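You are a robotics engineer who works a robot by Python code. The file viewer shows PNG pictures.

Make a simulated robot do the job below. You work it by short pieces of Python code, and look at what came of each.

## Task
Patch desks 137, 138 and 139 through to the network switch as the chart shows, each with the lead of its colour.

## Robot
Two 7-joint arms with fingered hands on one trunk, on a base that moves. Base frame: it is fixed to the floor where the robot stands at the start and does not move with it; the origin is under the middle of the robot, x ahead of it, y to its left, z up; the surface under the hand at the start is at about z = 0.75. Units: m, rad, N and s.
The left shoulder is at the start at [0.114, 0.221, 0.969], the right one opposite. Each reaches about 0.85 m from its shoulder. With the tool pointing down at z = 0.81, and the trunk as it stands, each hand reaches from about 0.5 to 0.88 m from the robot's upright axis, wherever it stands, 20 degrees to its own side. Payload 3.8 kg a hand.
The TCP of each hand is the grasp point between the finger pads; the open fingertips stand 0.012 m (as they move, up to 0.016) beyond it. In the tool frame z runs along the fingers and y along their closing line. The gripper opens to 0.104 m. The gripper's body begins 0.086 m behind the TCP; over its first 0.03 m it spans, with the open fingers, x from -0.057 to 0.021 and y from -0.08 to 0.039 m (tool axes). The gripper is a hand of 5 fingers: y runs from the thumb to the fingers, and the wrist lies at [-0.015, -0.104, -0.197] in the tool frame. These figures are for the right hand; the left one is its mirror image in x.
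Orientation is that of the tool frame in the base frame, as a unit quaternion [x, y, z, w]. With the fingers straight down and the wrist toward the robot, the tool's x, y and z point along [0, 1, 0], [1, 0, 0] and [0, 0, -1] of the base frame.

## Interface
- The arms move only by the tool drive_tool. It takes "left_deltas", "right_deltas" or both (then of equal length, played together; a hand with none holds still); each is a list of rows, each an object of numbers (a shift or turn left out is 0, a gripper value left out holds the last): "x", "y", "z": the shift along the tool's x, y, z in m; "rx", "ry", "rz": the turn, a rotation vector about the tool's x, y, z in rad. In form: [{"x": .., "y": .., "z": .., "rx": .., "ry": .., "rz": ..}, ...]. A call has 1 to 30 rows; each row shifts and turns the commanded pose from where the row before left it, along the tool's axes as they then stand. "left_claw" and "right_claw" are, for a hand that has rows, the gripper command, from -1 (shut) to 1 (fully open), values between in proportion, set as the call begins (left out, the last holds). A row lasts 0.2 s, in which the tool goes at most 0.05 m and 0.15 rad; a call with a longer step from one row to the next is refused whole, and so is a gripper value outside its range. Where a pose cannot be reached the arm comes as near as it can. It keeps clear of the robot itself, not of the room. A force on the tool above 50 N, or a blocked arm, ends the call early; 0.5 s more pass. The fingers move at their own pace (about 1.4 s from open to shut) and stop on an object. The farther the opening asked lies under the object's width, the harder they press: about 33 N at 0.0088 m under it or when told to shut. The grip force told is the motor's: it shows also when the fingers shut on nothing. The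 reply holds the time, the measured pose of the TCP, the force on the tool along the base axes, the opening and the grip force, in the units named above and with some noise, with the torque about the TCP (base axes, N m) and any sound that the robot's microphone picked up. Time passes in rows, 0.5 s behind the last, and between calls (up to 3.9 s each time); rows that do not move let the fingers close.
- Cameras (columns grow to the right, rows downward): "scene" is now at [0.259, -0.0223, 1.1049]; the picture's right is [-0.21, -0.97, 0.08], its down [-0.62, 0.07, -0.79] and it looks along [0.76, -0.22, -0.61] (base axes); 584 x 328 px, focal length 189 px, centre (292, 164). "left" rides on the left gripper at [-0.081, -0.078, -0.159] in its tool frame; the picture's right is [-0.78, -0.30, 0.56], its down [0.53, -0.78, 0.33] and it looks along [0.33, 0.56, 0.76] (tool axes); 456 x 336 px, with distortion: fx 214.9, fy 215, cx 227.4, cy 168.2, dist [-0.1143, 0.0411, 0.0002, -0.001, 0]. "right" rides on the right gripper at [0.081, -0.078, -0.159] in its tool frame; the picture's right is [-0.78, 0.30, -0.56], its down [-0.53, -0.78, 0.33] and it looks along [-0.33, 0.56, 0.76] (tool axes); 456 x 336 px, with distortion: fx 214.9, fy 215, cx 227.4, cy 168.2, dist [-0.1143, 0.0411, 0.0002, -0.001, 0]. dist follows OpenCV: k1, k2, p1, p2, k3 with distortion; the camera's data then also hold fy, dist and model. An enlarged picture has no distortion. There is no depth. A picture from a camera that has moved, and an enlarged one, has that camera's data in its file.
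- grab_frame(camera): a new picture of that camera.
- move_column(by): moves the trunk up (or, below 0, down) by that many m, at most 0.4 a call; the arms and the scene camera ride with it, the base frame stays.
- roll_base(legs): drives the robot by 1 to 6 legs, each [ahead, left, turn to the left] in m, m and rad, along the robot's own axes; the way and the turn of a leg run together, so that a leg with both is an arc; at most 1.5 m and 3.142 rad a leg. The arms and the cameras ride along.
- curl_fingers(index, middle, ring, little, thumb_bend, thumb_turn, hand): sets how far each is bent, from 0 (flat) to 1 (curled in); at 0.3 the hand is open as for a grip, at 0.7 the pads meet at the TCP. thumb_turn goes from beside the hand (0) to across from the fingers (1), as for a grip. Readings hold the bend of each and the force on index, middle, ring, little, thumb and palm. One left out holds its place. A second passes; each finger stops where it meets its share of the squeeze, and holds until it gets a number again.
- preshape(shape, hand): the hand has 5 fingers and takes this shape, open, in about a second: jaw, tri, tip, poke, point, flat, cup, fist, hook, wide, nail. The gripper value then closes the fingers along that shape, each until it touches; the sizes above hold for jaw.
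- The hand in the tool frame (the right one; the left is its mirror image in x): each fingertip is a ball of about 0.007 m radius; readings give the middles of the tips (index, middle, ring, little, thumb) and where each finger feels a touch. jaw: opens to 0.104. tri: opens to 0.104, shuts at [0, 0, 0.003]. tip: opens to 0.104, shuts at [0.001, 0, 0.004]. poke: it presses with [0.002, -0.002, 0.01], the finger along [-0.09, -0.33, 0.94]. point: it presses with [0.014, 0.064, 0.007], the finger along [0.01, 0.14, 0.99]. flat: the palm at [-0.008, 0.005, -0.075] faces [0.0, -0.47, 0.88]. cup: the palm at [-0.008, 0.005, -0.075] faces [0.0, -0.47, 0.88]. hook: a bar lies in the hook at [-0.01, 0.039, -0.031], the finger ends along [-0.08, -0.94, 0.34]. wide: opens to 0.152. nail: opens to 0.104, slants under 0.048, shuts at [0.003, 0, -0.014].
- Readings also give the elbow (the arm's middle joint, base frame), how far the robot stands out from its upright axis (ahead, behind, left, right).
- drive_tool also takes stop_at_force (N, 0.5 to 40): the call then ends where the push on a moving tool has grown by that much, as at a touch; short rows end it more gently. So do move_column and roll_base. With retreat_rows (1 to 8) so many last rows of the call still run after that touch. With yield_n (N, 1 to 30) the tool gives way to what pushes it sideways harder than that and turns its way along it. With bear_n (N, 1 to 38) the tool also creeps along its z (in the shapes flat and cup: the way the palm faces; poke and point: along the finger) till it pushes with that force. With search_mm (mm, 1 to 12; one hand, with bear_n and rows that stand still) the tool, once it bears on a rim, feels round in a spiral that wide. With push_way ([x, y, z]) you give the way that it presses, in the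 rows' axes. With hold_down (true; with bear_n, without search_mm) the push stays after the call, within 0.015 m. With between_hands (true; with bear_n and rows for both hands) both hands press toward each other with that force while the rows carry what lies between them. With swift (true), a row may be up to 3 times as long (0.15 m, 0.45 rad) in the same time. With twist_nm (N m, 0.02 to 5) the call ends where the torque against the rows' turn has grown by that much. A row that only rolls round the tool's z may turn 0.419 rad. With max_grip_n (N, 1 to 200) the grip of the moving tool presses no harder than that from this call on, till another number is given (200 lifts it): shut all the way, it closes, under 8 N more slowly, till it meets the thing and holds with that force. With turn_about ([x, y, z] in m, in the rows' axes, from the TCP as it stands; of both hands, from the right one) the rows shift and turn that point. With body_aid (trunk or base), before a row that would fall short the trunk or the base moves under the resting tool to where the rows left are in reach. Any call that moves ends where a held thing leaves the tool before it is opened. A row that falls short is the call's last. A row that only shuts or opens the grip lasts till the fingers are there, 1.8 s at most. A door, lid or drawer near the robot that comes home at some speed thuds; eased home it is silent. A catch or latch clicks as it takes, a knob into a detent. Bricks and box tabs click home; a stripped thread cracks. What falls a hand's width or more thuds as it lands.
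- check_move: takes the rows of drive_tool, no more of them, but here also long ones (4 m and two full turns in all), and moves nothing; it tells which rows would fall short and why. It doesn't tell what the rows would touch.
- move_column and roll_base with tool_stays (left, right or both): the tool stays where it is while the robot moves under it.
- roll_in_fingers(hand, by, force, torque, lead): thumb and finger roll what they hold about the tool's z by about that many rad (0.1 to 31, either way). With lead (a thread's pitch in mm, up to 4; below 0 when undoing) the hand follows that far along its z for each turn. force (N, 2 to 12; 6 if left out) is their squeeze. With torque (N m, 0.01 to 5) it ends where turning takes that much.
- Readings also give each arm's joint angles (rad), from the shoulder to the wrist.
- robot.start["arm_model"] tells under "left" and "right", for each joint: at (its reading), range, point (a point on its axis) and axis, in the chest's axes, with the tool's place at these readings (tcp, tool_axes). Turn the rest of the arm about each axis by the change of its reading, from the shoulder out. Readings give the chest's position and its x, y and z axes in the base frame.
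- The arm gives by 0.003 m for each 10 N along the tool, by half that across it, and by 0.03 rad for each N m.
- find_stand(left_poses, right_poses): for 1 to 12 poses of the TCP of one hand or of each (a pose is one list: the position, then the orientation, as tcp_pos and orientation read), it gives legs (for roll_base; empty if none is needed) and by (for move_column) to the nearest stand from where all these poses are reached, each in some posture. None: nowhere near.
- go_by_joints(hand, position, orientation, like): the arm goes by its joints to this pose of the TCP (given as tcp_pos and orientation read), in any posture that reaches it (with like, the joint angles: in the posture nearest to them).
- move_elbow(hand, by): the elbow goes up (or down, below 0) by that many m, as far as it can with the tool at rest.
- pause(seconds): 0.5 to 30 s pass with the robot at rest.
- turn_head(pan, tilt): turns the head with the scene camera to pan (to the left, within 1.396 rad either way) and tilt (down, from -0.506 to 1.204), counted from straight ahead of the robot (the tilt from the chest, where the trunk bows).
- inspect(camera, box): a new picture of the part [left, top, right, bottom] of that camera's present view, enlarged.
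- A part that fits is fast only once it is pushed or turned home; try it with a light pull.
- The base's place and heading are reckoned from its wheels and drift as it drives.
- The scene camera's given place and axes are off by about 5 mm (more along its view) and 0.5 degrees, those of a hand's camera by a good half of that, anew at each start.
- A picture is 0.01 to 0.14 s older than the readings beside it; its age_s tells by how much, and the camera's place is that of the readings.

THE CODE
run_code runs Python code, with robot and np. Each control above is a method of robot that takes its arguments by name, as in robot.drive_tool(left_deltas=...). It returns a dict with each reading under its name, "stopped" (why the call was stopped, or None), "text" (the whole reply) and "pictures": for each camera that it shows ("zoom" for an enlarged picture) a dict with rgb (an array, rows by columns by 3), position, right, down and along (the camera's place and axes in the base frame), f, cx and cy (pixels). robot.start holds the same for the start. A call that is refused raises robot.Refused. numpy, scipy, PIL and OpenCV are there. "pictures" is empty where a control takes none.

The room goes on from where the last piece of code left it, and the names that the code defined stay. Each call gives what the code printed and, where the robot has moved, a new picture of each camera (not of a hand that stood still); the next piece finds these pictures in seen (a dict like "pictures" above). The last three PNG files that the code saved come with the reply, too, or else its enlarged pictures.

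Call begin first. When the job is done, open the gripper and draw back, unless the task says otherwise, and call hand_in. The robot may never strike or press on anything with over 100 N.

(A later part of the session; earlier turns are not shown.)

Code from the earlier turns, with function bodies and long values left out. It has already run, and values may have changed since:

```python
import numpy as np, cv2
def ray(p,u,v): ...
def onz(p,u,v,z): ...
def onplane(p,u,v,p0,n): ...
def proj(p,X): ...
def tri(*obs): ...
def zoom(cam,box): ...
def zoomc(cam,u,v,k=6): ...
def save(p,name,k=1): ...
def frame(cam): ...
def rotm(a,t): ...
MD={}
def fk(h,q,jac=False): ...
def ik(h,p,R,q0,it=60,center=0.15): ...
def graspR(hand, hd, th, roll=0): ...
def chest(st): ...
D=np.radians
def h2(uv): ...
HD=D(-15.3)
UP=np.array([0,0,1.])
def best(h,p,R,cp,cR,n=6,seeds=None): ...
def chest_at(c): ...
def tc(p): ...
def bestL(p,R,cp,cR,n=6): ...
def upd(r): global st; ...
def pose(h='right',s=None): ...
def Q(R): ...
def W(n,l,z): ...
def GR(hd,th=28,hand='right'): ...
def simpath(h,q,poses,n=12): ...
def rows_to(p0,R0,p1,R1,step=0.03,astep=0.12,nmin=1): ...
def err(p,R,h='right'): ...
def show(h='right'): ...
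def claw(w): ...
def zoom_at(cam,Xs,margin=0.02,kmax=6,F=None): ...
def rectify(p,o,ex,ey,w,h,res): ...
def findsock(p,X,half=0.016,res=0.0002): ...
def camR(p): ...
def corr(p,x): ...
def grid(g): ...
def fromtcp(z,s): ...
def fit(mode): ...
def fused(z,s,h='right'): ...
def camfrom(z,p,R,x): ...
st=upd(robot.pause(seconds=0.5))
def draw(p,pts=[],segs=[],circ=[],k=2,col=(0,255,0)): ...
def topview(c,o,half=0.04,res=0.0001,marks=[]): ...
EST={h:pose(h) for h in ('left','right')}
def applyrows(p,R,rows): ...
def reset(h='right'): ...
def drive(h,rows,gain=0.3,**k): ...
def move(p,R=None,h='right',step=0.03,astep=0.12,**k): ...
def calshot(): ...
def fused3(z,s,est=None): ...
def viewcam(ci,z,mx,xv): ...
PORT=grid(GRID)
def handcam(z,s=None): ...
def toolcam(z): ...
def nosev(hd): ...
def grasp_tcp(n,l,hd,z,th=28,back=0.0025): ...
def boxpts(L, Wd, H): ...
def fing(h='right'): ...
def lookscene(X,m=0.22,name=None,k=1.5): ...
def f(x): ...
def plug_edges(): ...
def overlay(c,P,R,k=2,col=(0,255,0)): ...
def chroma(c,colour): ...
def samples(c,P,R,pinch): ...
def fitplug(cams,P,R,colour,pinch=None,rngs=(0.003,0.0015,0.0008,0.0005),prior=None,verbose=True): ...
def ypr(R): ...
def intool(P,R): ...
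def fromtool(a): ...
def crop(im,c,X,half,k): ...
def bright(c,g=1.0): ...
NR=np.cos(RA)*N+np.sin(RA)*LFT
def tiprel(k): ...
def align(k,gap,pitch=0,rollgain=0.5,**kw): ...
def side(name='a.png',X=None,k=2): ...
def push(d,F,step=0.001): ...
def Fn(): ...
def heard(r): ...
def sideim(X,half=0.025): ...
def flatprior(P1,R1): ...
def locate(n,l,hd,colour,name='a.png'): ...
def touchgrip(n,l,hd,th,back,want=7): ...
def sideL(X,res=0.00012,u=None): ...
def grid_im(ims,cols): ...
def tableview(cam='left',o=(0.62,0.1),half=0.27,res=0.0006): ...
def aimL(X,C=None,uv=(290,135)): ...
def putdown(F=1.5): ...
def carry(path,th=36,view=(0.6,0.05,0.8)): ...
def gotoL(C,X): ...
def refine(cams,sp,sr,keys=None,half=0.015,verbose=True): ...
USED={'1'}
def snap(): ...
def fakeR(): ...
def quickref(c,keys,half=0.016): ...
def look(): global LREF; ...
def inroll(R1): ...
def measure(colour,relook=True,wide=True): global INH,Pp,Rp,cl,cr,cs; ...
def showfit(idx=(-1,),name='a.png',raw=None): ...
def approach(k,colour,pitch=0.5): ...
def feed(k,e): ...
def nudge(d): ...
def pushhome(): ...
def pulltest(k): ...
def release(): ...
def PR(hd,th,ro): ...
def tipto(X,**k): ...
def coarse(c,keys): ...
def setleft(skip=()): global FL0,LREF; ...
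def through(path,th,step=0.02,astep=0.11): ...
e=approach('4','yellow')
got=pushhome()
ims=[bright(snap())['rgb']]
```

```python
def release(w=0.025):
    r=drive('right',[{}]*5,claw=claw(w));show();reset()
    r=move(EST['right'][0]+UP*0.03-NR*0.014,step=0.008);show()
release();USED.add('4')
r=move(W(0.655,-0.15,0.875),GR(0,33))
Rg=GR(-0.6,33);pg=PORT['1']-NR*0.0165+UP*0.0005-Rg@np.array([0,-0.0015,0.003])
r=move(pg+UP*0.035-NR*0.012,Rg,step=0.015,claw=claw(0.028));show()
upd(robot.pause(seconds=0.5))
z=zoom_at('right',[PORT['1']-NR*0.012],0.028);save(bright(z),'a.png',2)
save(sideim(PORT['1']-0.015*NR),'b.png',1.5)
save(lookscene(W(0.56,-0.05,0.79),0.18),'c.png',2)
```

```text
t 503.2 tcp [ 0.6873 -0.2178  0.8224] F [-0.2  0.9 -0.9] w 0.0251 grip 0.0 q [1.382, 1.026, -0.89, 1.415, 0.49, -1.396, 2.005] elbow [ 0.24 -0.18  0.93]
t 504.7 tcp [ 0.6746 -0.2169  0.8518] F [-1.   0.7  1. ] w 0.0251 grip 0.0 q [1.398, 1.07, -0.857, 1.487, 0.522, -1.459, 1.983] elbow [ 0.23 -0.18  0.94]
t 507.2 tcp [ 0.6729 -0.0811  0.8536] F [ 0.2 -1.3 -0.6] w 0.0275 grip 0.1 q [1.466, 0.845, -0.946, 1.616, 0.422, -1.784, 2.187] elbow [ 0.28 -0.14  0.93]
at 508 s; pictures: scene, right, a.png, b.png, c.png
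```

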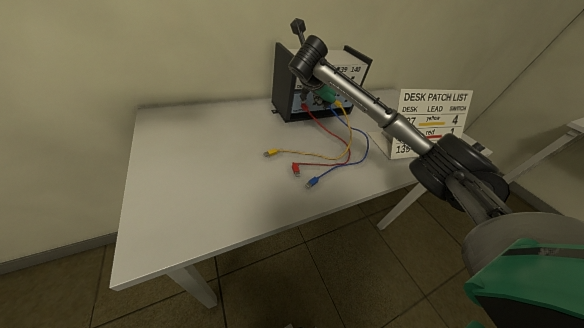

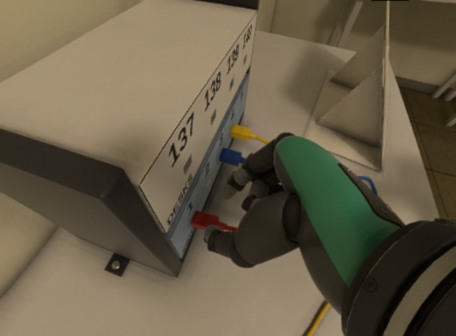

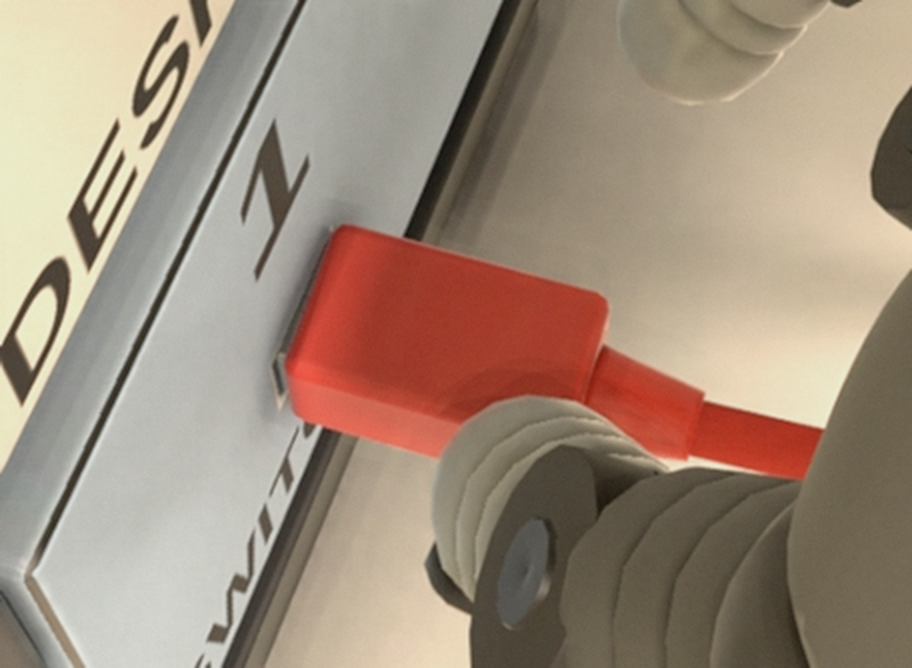

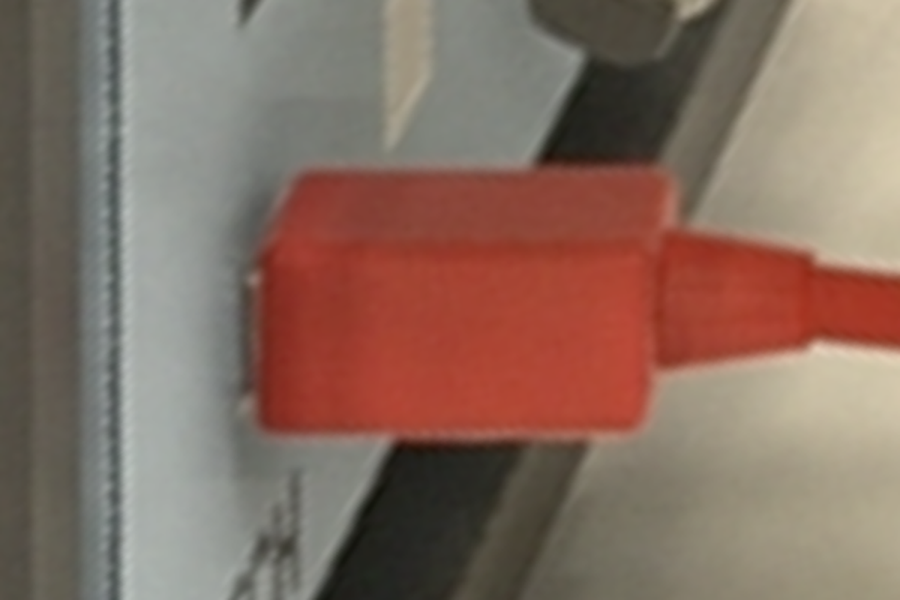

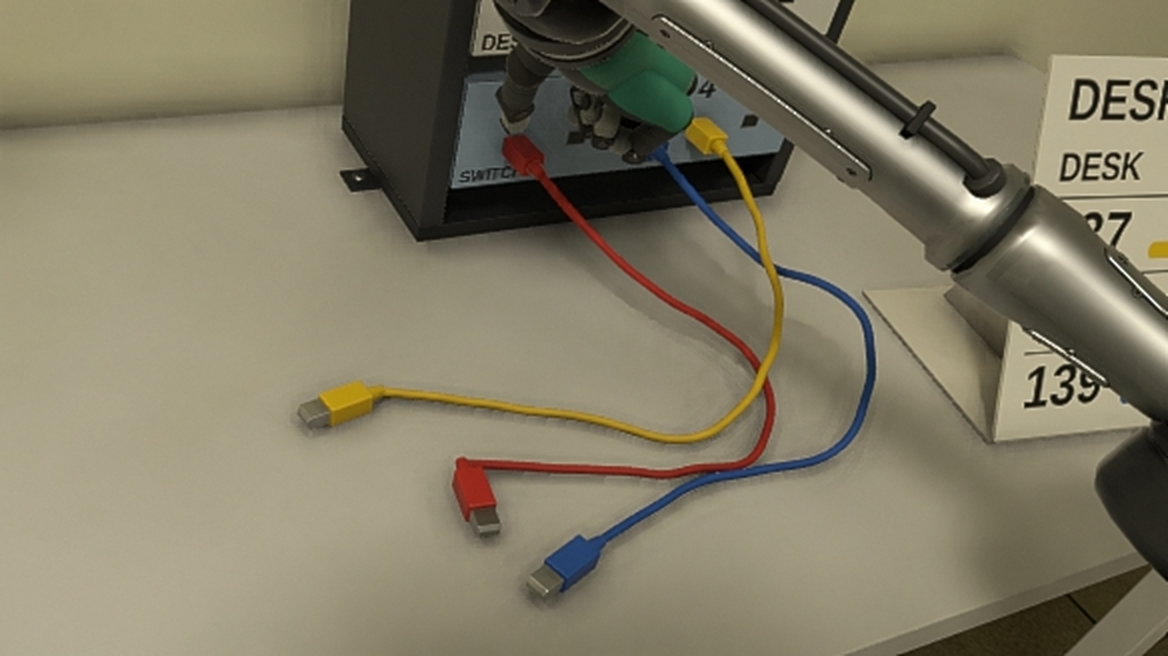

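```python
r=move(pg,Rg,step=0.004,stop_at_force=3);show()
ims=[bright(snap())['rgb']]
if not r['stopped']:
    r=drive('right',[{}]*6,claw=-1,max_grip_n=20);show();fing()
    for i in range(7):
        r=nudge(0.002)
        if Fn()<-14:break
    ims.append(bright(snap())['rgb'])
    for i in range(6):
        nudge(-0.003 if Fn()<-6 else -0.0015)
        if Fn()>-2:break
    ims.append(bright(snap())['rgb'])
save(grid_im(ims,3),'a.png');save(sideim(PORT['1']-0.015*NR),'b.png',1.5)
```

```text
t 510.0 tcp [ 0.686  -0.0802  0.8213] F [ 0.9  0.1 -0.3] w 0.0275 grip 0.0 q [1.424, 0.81, -0.962, 1.55, 0.382, -1.714, 2.21] elbow [ 0.29 -0.13  0.91]
t 512.4 tcp [ 0.686  -0.0805  0.8214] F [-2.1 -2.   0. ] w 0.0078 grip 19.7 q [1.426, 0.808, -0.962, 1.548, 0.382, -1.716, 2.21] elbow [ 0.29 -0.13  0.91]
tips [0.002, 0.0098, 0.0036] [-0.0002, -0.0146, 0.0019] touch [[0.0008, 0.006, 0.0044], None, None, None, [0.0, -0.0087, 0.0036]] ff [19.5, 0.0, 0.1, 0.1, 17.5, 0.0]
  F -4.7 [ 0.6864 -0.0806  0.8216] [-0.0002, -0.0146, 0.0019] 20.1 []
  F -7.2 [ 0.6879 -0.0802  0.8231] [-0.0009, -0.0135, 0.0019] 20.2 []
  F -10.3 [ 0.6884 -0.0802  0.8229] [-0.0007, -0.0132, 0.0024] 20.4 []
  F -12.8 [ 0.6892 -0.0812  0.8223] [-0.0011, -0.0151, 0.0024] 20.3 []
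  F -16.6 [ 0.6877 -0.0799  0.8217] [-0.002, -0.0133, 0.0025] 20.0 []
  F -11.1 [ 0.6871 -0.0795  0.8215] [-0.0018, -0.0127, 0.0021] 19.9 []
  F -6.5 [ 0.6878 -0.0793  0.8225] [0.0007, -0.0132, 0.0015] 19.8 []
  F -2.1 [ 0.6873 -0.0794  0.8224] [0.001, -0.014, 0.0021] 19.5 []
  F 0.0 [ 0.6866 -0.0788  0.8217] [0.0021, -0.0145, 0.0025] 19.7 []
at 521 s; pictures: scene, right, a.png, b.png
```

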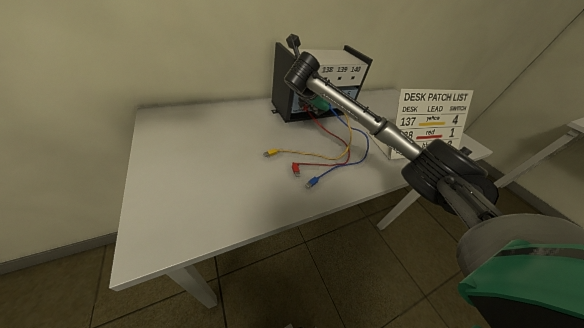

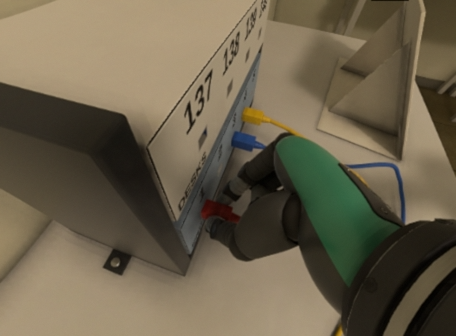

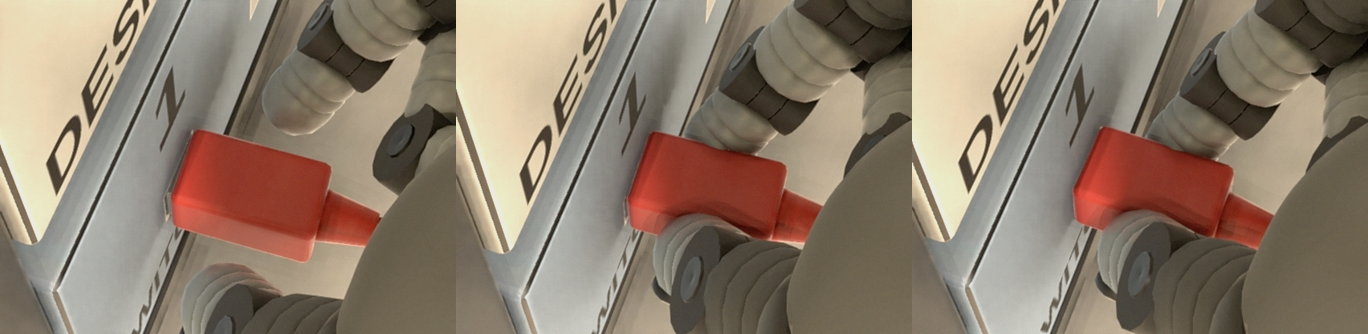

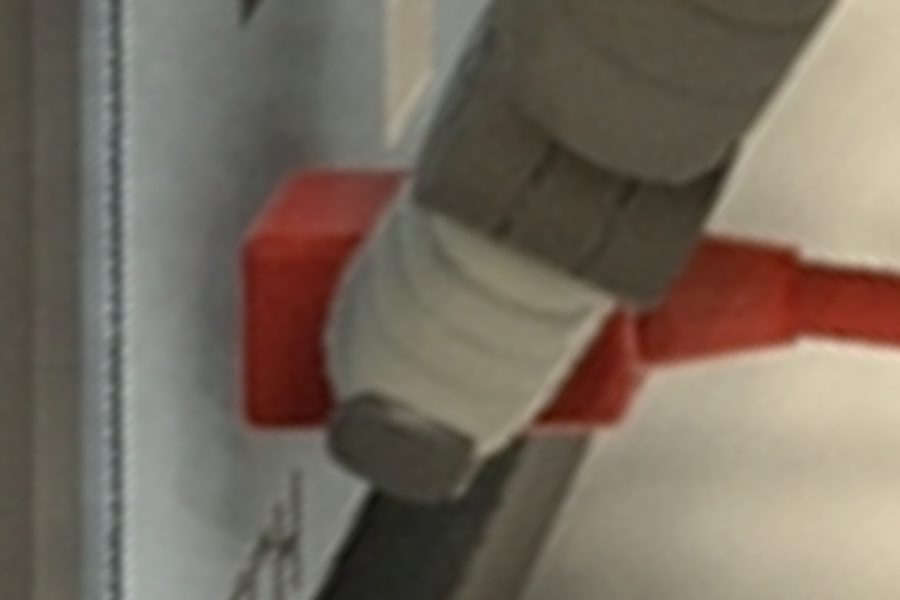

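```python
release()
import inspect as _i
```

```text
t 523.1 tcp [ 0.685  -0.0793  0.8223] F [0.3 0.1 0.7] w 0.0246 grip 0.1 q [1.419, 0.806, -0.951, 1.552, 0.384, -1.719, 2.21] elbow [ 0.29 -0.13  0.91]
t 524.5 tcp [ 0.6715 -0.0814  0.8535] F [-0.5 -1.  -0.1] w 0.0245 grip 0.1 q [1.461, 0.848, -0.937, 1.625, 0.428, -1.787, 2.19] elbow [ 0.29 -0.14  0.93]
at 525 s; pictures: scene, right
```

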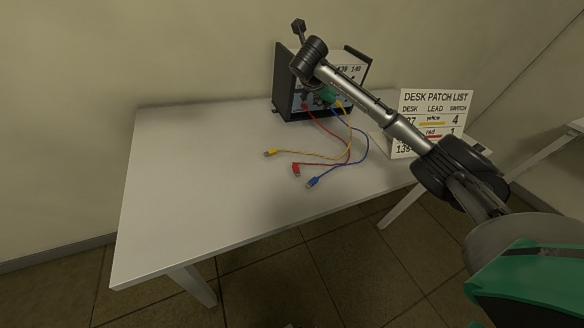

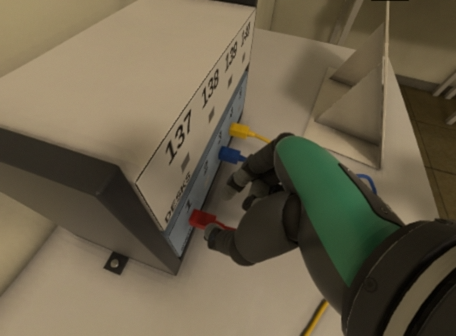

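```python
r=through([(0.63,-0.07,0.88,0)],35)
r=robot.move_column(by=0.035);print(r['text']);upd(r);reset();reset('left');show()
print(EST)
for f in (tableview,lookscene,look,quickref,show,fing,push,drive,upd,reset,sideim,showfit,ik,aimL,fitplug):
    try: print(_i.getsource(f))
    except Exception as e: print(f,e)
```

```text
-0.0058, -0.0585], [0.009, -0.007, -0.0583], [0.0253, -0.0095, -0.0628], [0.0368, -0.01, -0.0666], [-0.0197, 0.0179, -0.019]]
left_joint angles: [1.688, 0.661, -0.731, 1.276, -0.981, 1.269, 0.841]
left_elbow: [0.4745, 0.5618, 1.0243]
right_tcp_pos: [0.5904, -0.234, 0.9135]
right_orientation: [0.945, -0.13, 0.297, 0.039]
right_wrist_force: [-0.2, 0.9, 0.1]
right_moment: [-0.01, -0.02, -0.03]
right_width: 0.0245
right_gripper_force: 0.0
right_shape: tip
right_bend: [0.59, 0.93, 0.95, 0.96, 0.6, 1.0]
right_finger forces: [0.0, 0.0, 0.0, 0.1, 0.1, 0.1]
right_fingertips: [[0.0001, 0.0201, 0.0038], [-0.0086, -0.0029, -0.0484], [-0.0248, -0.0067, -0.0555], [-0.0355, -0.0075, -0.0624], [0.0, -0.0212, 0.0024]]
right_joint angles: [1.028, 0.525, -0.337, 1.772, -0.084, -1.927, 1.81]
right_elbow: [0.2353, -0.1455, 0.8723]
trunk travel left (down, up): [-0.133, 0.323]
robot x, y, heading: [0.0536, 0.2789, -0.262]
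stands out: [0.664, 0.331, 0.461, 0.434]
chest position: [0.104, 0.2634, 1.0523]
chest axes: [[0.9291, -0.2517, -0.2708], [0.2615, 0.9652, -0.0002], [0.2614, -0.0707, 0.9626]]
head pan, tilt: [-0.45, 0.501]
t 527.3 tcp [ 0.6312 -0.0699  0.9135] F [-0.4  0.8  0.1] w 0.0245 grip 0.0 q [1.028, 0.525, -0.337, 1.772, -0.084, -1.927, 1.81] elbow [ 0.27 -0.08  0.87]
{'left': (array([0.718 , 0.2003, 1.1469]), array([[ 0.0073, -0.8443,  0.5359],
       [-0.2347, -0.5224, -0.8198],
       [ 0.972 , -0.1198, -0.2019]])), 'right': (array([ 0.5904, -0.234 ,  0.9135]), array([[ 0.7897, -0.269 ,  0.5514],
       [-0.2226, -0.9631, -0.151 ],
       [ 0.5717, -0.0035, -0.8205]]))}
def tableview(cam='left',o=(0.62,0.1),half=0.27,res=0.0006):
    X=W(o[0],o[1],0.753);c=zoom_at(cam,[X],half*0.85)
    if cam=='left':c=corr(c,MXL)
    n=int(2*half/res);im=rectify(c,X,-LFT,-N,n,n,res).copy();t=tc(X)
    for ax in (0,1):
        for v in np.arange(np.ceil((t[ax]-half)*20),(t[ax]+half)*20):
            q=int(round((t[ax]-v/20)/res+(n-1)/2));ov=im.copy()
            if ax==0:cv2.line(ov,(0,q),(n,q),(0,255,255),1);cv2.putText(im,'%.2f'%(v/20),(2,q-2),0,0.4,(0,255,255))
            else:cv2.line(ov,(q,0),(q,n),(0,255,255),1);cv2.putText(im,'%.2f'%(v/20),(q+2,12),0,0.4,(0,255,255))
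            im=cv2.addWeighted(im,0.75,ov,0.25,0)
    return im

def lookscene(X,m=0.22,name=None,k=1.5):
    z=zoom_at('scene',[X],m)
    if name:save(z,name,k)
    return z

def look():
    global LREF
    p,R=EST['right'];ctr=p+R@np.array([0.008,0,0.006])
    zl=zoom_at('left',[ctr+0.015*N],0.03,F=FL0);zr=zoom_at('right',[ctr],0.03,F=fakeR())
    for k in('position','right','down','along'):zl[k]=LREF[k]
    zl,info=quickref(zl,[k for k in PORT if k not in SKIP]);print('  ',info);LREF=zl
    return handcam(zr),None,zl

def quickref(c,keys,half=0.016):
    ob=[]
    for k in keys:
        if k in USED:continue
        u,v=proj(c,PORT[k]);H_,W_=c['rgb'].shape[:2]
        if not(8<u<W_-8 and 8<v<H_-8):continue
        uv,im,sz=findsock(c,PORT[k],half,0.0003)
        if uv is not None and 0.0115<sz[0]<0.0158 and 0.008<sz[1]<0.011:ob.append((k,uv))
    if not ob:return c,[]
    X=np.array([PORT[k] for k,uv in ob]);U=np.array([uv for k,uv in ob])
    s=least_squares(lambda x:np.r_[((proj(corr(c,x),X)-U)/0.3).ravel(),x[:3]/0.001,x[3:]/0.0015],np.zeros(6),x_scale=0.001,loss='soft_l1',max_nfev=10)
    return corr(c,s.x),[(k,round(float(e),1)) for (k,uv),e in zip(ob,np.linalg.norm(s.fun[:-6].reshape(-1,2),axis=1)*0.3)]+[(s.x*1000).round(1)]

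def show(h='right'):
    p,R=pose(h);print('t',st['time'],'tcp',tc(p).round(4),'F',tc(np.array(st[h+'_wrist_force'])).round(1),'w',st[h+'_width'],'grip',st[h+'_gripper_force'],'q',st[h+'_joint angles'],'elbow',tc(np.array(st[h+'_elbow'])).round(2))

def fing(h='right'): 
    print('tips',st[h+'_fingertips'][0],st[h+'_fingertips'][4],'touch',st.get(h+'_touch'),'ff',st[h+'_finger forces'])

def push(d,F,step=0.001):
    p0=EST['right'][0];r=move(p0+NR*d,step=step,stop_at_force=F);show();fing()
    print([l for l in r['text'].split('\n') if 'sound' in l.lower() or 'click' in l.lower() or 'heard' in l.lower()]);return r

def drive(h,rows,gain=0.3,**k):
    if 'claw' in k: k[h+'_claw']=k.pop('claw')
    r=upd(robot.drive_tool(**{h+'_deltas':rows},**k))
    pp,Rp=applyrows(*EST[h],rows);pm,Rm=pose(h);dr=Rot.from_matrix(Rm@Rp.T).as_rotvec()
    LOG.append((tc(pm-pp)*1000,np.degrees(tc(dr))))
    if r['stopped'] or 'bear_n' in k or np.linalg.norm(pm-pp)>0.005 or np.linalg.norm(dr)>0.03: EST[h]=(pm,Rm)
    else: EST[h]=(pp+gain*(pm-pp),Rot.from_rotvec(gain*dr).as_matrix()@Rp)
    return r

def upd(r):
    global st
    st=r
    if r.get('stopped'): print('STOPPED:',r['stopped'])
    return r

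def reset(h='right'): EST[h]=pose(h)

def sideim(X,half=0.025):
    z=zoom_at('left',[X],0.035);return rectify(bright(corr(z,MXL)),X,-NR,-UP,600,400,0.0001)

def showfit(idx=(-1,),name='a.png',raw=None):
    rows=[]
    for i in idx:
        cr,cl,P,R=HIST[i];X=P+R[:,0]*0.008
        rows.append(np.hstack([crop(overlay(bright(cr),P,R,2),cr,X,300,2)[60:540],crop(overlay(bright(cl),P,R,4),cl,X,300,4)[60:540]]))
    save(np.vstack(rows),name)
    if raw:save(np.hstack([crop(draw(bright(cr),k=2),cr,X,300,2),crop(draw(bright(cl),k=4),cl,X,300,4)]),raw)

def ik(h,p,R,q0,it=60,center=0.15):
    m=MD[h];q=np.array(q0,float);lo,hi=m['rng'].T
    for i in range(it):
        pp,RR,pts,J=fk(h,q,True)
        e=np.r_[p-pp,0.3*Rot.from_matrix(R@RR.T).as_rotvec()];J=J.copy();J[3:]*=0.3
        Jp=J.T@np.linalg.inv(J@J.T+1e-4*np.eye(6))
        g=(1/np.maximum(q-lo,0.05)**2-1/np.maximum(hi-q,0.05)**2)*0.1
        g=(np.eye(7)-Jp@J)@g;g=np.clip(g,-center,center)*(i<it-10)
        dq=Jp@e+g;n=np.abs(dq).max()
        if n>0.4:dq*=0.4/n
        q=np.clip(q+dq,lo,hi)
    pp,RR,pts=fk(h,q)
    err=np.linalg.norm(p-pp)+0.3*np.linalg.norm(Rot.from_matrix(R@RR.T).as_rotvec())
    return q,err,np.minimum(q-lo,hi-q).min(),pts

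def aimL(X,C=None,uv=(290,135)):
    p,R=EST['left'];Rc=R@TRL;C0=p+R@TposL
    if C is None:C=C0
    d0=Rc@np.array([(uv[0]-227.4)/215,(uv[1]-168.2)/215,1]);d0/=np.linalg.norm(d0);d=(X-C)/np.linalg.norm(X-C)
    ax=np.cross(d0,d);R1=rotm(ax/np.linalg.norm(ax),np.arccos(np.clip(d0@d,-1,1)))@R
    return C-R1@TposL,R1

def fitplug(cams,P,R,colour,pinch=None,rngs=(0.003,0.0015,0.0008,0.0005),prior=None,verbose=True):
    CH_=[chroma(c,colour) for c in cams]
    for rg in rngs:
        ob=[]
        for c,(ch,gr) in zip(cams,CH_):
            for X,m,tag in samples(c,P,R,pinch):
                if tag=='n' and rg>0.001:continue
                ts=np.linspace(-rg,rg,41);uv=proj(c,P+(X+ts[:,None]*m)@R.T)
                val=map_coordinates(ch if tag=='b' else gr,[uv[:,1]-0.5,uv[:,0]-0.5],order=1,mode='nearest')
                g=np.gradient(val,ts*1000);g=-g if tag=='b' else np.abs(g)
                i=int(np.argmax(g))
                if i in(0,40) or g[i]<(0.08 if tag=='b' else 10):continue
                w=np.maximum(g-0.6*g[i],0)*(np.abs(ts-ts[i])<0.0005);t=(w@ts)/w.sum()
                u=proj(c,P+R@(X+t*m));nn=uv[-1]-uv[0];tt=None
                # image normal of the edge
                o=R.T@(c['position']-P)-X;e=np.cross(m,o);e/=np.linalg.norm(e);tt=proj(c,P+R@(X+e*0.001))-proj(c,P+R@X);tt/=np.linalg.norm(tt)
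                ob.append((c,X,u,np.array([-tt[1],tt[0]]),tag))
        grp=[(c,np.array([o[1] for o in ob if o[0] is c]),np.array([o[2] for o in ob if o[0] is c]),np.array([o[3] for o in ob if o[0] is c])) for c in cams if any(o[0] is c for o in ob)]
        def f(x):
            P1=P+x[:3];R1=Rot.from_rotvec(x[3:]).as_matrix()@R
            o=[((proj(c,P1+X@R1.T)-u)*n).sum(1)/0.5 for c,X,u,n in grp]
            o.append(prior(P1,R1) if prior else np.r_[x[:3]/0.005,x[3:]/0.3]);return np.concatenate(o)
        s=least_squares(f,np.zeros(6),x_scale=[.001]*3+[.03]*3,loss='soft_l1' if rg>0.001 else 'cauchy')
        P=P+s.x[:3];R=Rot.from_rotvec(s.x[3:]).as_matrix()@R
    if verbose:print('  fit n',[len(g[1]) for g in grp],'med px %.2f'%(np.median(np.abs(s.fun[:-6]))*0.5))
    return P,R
at 527 s; pictures: scene, right, left
```

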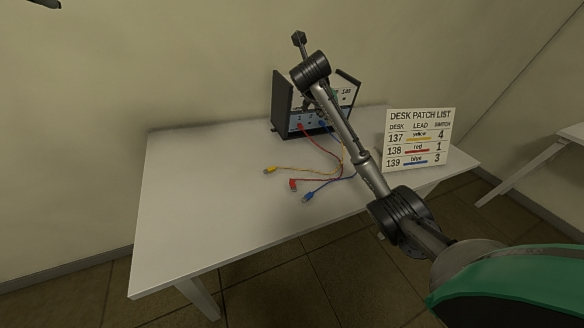

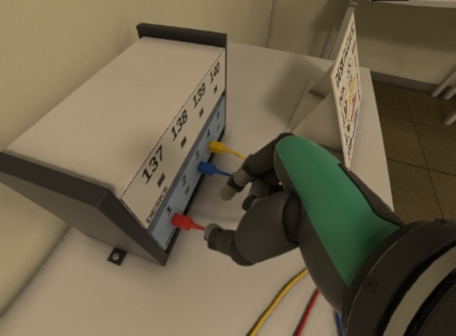

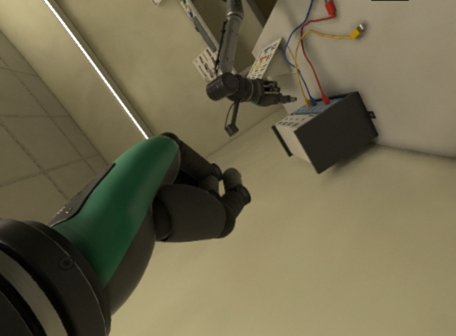

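```python
im=setleft(skip=());save(im,'b.png')
save(tableview('left',(0.56,-0.04),0.2,0.0005),'a.png')
z=lookscene(W(0.55,-0.03,0.76),0.16,'c.png')
print(tc(LREF['position']))
```

```text
coarse (np.float32(1.4467726), 24, 7)
  sockets ['137', '138', '139', '140', '5'] px [0.  0.2 0.2 0.  0.1] [-0.  -0.5  0.8  0.3  0.4  0.6]
[0.5684 0.5585 1.1093]
at 527 s; pictures: b.png, a.png, c.png
```

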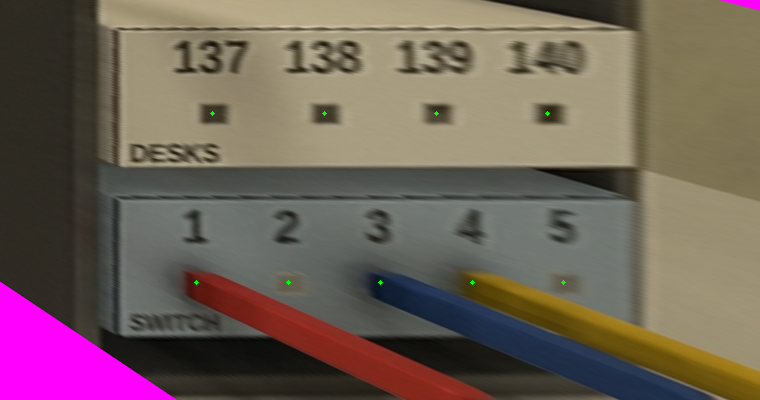

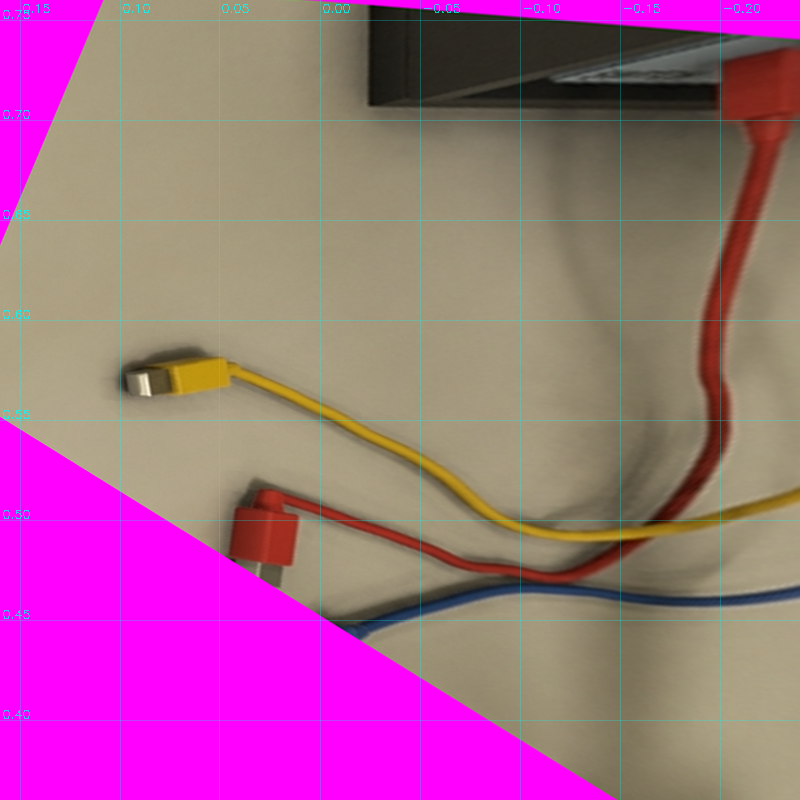

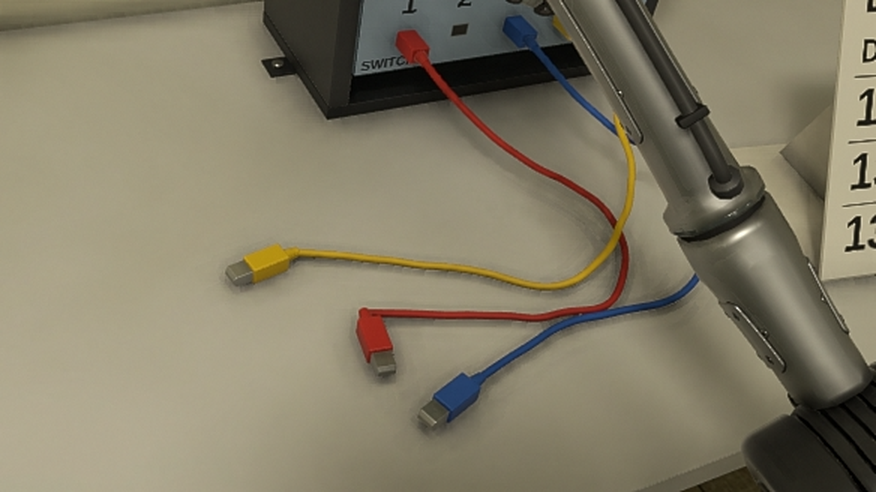

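```python
print(MD['right']['rng'])
def chk(path,th):
    p0,R0=EST['right'];rows=[]
    for n,l,zz,hd in path:
        p1,R1=W(n,l,zz),GR(hd,th);rows+=rows_to(p0,R0,p1,R1,0.06,0.3);p0,R0=p1,R1
    print(len(rows),robot.check_move(right_deltas=rows[:30])['text'][:600])
chk([(0.69,-0.087,0.905,0),(0.69,-0.1426,0.905,0),(0.69,-0.1985,0.905,0),(0.64,-0.1985,0.92,0)],35)
chk([(0.62,-0.04,0.88,30),(0.59,0.03,0.84,75),(0.572,0.067,0.79,100),(0.572,0.067,0.76,100),(0.59,0.03,0.82,75),(0.62,-0.04,0.88,30),(0.645,-0.087,0.92,0)],35)
```

```text
[[-1.1519  2.9671]
 [-0.4014  2.5656]
 [-2.5656  2.5656]
 [ 0.0349  2.5133]
 [-2.8623  2.8623]
 [-2.0071  2.0071]
 [-3.002   3.002 ]]
5 every row is in reach
right fingertips at the last pose, as now bent (base frame): [[0.561, -0.38, 0.918], [0.531, -0.348, 0.956], [0.516, -0.339, 0.952], [0.503, -0.335, 0.951], [0.571, -0.34, 0.919]]
15 every row is in reach
right fingertips at the last pose, as now bent (base frame): [[0.595, -0.273, 0.918], [0.565, -0.241, 0.955], [0.55, -0.233, 0.952], [0.538, -0.228, 0.951], [0.605, -0.234, 0.919]]
at 527 s; pictures: scene
```

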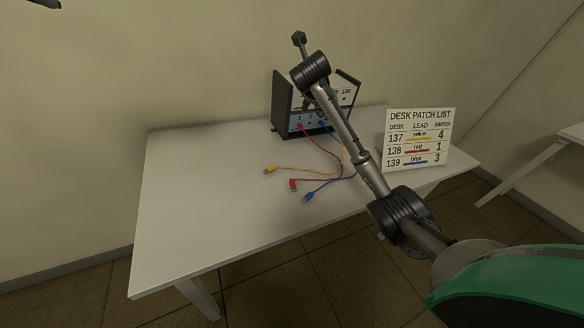

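```python
cp,cR=chest(st)
q0=np.array(st['right_joint angles'])
def marg(n,l,z,hd,th,dz,q=q0):
    p=cR.T@(W(n,l,z-dz)-cp);R=cR.T@GR(hd,th)
    qq,err,m,pts=ik('right',p,R,q)
    return qq,err,m
for dz in (0,0.03,0.06):
    print('dz',dz)
    for a in [(0.645,-0.087,0.92,0,35),(0.69,-0.087,0.905,0,35),(0.69,-0.087,0.905,0,45),(0.69,-0.1985,0.905,0,35),(0.69,-0.1985,0.905,0,45),(0.572,0.067,0.76,100,35),(0.49,0.032,0.76,178,35),(0.436,0.013,0.76,120,35)]:
        qq,err,m=marg(*a,dz);print(a,'err %.4f m %.2f'%(err,m),qq.round(2))
```

```text
dz 0
(0.645, -0.087, 0.92, 0, 35) err 0.0000 m 0.31 [ 1.    0.    0.12  1.71 -0.66 -1.7   1.32]
(0.69, -0.087, 0.905, 0, 35) err 0.0000 m 0.36 [ 1.08  0.11  0.02  1.49 -0.55 -1.65  1.48]
(0.69, -0.087, 0.905, 0, 45) err 0.0000 m 0.44 [ 0.97  0.24 -0.08  1.61 -0.41 -1.57  1.69]
(0.69, -0.1985, 0.905, 0, 35) err 0.0000 m 0.45 [ 1.11  0.46 -0.05  1.37 -0.19 -1.56  1.52]
(0.69, -0.1985, 0.905, 0, 45) err 0.0000 m 0.56 [ 0.98  0.58 -0.12  1.5  -0.07 -1.44  1.74]
(0.572, 0.067, 0.76, 100, 35) err 0.0000 m 0.84 [ 0.8   1.   -0.59  1.67  1.52 -0.87  0.28]
(0.49, 0.032, 0.76, 178, 35) err 0.0000 m 0.29 [ 1.58  0.77 -1.52  0.99  2.27 -1.71 -1.13]
(0.436, 0.013, 0.76, 120, 35) err 0.0000 m 0.65 [ 0.15  1.14  0.03  1.86  1.87 -1.11 -0.23]
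dz 0.03
(0.645, -0.087, 0.92, 0, 35) err 0.0000 m 0.33 [ 0.93  0.05  0.08  1.71 -0.6  -1.68  1.4 ]
(0.69, -0.087, 0.905, 0, 35) err 0.0000 m 0.39 [ 1.02  0.16 -0.03  1.49 -0.49 -1.62  1.56]
(0.69, -0.087, 0.905, 0, 45) err 0.0000 m 0.48 [ 0.91  0.29 -0.13  1.61 -0.38 -1.53  1.77]
(0.69, -0.1985, 0.905, 0, 35) err 0.0000 m 0.49 [ 1.06  0.56 -0.18  1.37 -0.06 -1.52  1.66]
(0.69, -0.1985, 0.905, 0, 45) err 0.0000 m 0.62 [ 0.92  0.57 -0.11  1.49 -0.09 -1.39  1.78]
(0.572, 0.067, 0.76, 100, 35) err 0.0000 m 0.89 [ 0.76  0.97 -0.59  1.62  1.51 -0.83  0.23]
(0.49, 0.032, 0.76, 178, 35) err 0.0000 m 0.31 [ 1.52  0.73 -1.49  0.93  2.23 -1.7  -1.17]
(0.436, 0.013, 0.76, 120, 35) err 0.0000 m 0.69 [ 0.16  1.12 -0.04  1.82  1.85 -1.07 -0.29]
dz 0.06
(0.645, -0.087, 0.92, 0, 35) err 0.0000 m 0.36 [ 0.86  0.1   0.04  1.71 -0.54 -1.65  1.48]
(0.69, -0.087, 0.905, 0, 35) err 0.0000 m 0.42 [ 0.97  0.21 -0.09  1.48 -0.43 -1.59  1.64]
(0.69, -0.087, 0.905, 0, 45) err 0.0000 m 0.52 [ 0.86  0.32 -0.16  1.59 -0.36 -1.49  1.84]
(0.69, -0.1985, 0.905, 0, 35) err 0.0000 m 0.54 [ 1.01  0.59 -0.21  1.36 -0.04 -1.47  1.72]
(0.69, -0.1985, 0.905, 0, 45) err 0.0000 m 0.67 [ 0.87  0.56 -0.11  1.47 -0.11 -1.33  1.81]
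(0.572, 0.067, 0.76, 100, 35) err 0.0000 m 0.94 [ 0.73  0.93 -0.6   1.57  1.51 -0.8   0.16]
(0.49, 0.032, 0.76, 178, 35) err 0.0000 m 0.31 [ 1.46  0.68 -1.46  0.84  2.19 -1.69 -1.23]
(0.436, 0.013, 0.76, 120, 35) err 0.0000 m 0.75 [ 0.18  1.08 -0.11  1.77  1.84 -1.04 -0.35]
at 527 s; pictures: none, as the robot has not moved
```

```python
n,l,hd=0.572,0.067,100
drive('right',[{}]*2,claw=claw(0.029))
r=through([(0.61,-0.03,0.89,30),(0.585,0.04,0.85,80),(0.572,0.067,0.82,100)],34)
p,R=grasp_tcp(n,l,hd,0.787,th=34);move(p,R,step=0.012);show()
n,l,hd=locate(n,l,hd,'yellow','a.png');hd%=360
```

```text
t 532.2 tcp [0.5719 0.0647 0.8178] F [ 0.  -0.8 -0.2] w 0.0279 grip 0.1 q [0.707, 0.696, -0.14, 1.731, 1.222, -1.299, 0.304] elbow [ 0.19 -0.12  0.85]
tips [0.0006, 0.0212, 0.004] [-0.0004, -0.0221, 0.0027] touch None ff [0.0, 0.0, 0.0, 0.1, 0.0, 0.0]
t 533.1 tcp [0.5724 0.0636 0.7893] F [0.3 0.1 0.7] w 0.0279 grip 0.1 q [0.66, 0.684, -0.141, 1.702, 1.215, -1.248, 0.255] elbow [ 0.18 -0.12  0.84]
  fit n [29] med px 2.17
  located [0.5728 0.0721 0.7555] [84.6  0.   0. ]
at 534 s; pictures: scene, right, a.png
```

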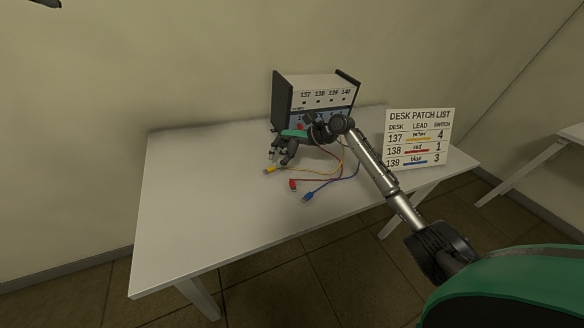

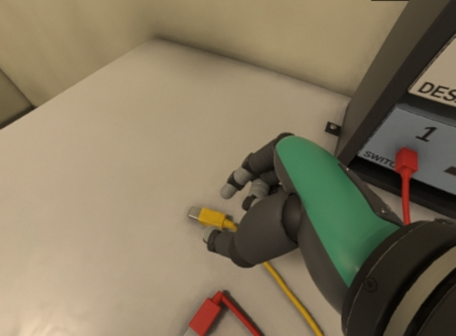

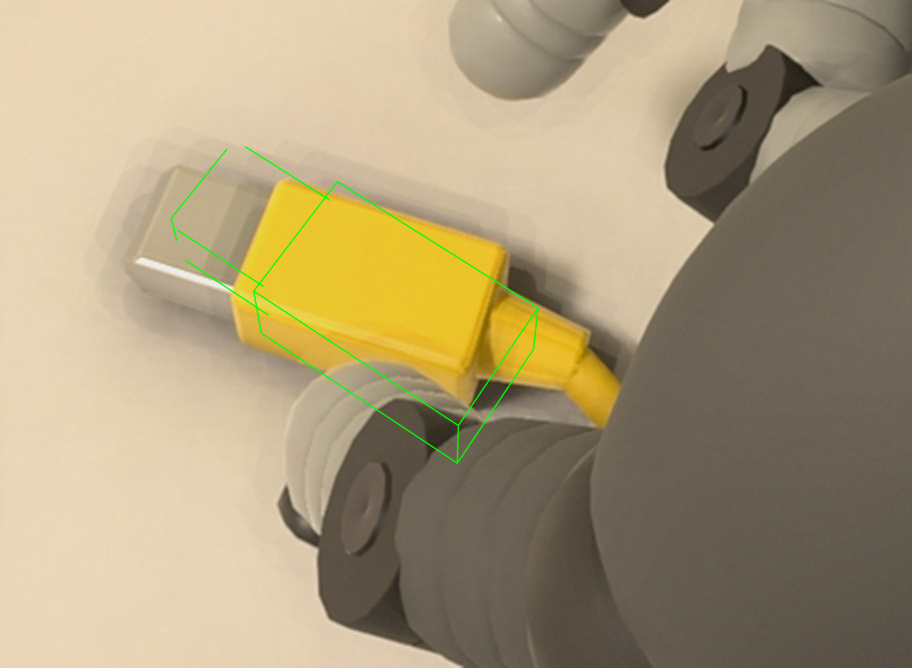

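```python
n,l,hd=locate(0.573,0.077,99,'yellow','a.png');hd%=360
```

```text
fit n [79] med px 0.23
  located [0.574  0.0761 0.7555] [100.6  -0.    0. ]
at 534 s; pictures: scene, a.png
```

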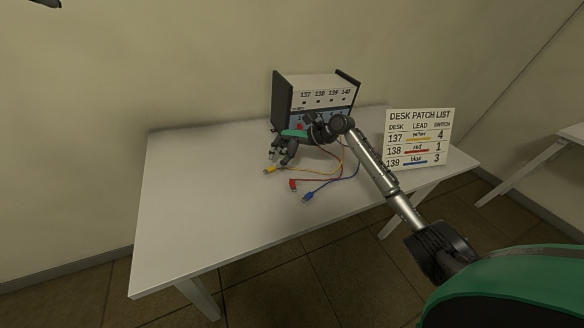

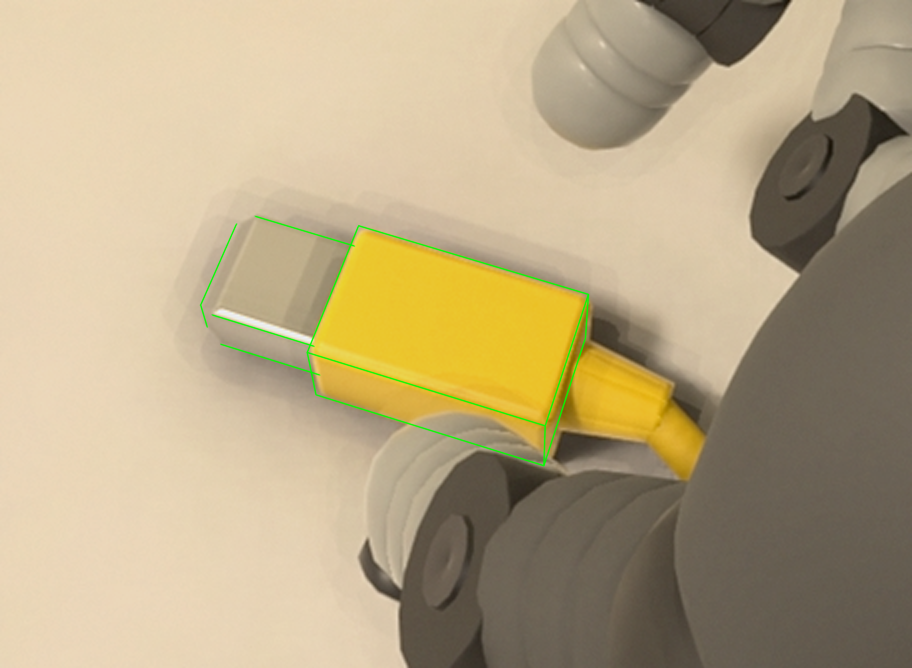

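```python
p,R=grasp_tcp(n,l,hd,0.780,th=35,back=0.0035);move(p,R,step=0.006)
ok=touchgrip(n,l,hd,35,0.0035,want=9);print(ok)
if ok:
    INH=intool(W(n,l,0.7558),rotm([0,0,1],HD+D(hd)));print(INH[0]);INH[0][1]=-0.002
    move(EST['right'][0]+UP*0.015,step=0.003);show();fing()
```

```text
STOPPED: stopped in row 7 (right hand): the force on the tool changed by as much as was asked; the commanded pose now lies on the row's line, as far along as the tool got
t 538.3 tcp [0.5751 0.0712 0.7623] F [0.2 0.1 0.8] w 0.0286 grip 0.1 q [0.637, 0.648, -0.159, 1.646, 1.218, -1.197, 0.197] elbow [ 0.18 -0.11  0.83]
   touch [None, None, None, None, [-0.005, -0.0238, 0.0113]]
t 539.9 tcp [0.575  0.0711 0.762 ] F [-0.9 -0.  -0.1] w 0.0121 grip 4.4 q [0.635, 0.648, -0.159, 1.646, 1.218, -1.197, 0.195] elbow [ 0.18 -0.11  0.83]
tips [0.0014, 0.0098, 0.0041] [0.0011, -0.0166, 0.0023] touch [[0.0013, 0.0046, 0.0037], None, None, None, [-0.0002, -0.0103, 0.0039]] ff [4.1, 0.0, 0.0, 0.0, 4.5, 0.0]
t 541.0 tcp [0.575  0.0711 0.7622] F [-0.4 -0.8  0.9] w 0.0084 grip 9.5 q [0.637, 0.648, -0.159, 1.646, 1.218, -1.197, 0.195] elbow [ 0.18 -0.11  0.83]
tips [0.0014, 0.0098, 0.0041] [0.0008, -0.0135, 0.0033] touch [[0.0012, 0.0048, 0.0043], None, None, None, [0.0, -0.0098, 0.0044]] ff [8.1, 0.0, 0.1, 0.0, 9.1, 0.1]
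True
[ 0.0005 -0.0001  0.0082]
t 542.6 tcp [0.575  0.0696 0.7776] F [-0.   0.8  0.3] w 0.0084 grip 8.3 q [0.654, 0.658, -0.154, 1.665, 1.222, -1.222, 0.223] elbow [ 0.18 -0.11  0.84]
tips [0.0014, 0.0098, 0.0041] [0.0008, -0.0135, 0.0033] touch [[0.0012, 0.0051, 0.0035], None, None, None, [0.002, -0.0095, 0.0027]] ff [8.1, 0.1, 0.0, 0.0, 8.1, 0.0]
at 543 s; pictures: scene, right
```

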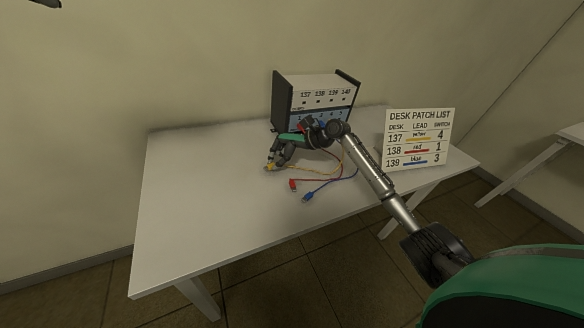

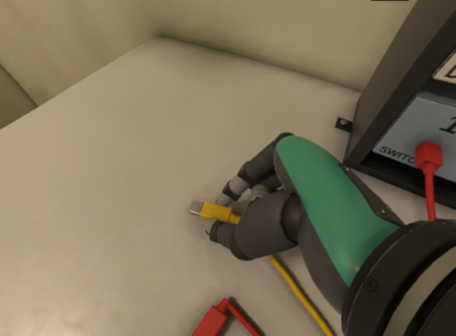

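```python
r=through([(0.575,0.04,0.82,90),(0.59,-0.02,0.865,55),(0.615,-0.065,0.895,20),(0.645,-0.087,0.912,0)],35)
measure('yellow');print(tiprel('137'))
showfit((-1,),raw='b.png')
```

```text
t 546.9 tcp [ 0.6471 -0.0877  0.9138] F [ 0.6 -0.2 -0.4] w 0.0084 grip 9.3 q [1.049, 0.536, -0.325, 1.695, -0.072, -1.854, 1.789] elbow [ 0.27 -0.08  0.88]
tips [0.0014, 0.0098, 0.0041] [0.0008, -0.0135, 0.0033] touch [[0.0016, 0.0045, 0.0035], None, None, None, [0.0015, -0.0095, 0.0019]] ff [8.4, 0.0, 0.1, 0.0, 8.3, 0.0]
   [('137', 0.2), ('138', 0.1), ('139', 0.2), ('140', 0.1), array([-1.3,  0.5,  0.8, -0.9, -0.4,  0.2])]
  fit n [85, 57] med px 0.29
  t 546.9 hd/up/roll [ 0.2 -0.7 -0.1] inroll -0.1 in tool [ 0.0029 -0.0018  0.007 ] w 0.0084 grip 9.3
[-26.1164   0.9969   5.0027]
at 547 s; pictures: scene, right, a.png, b.png
```

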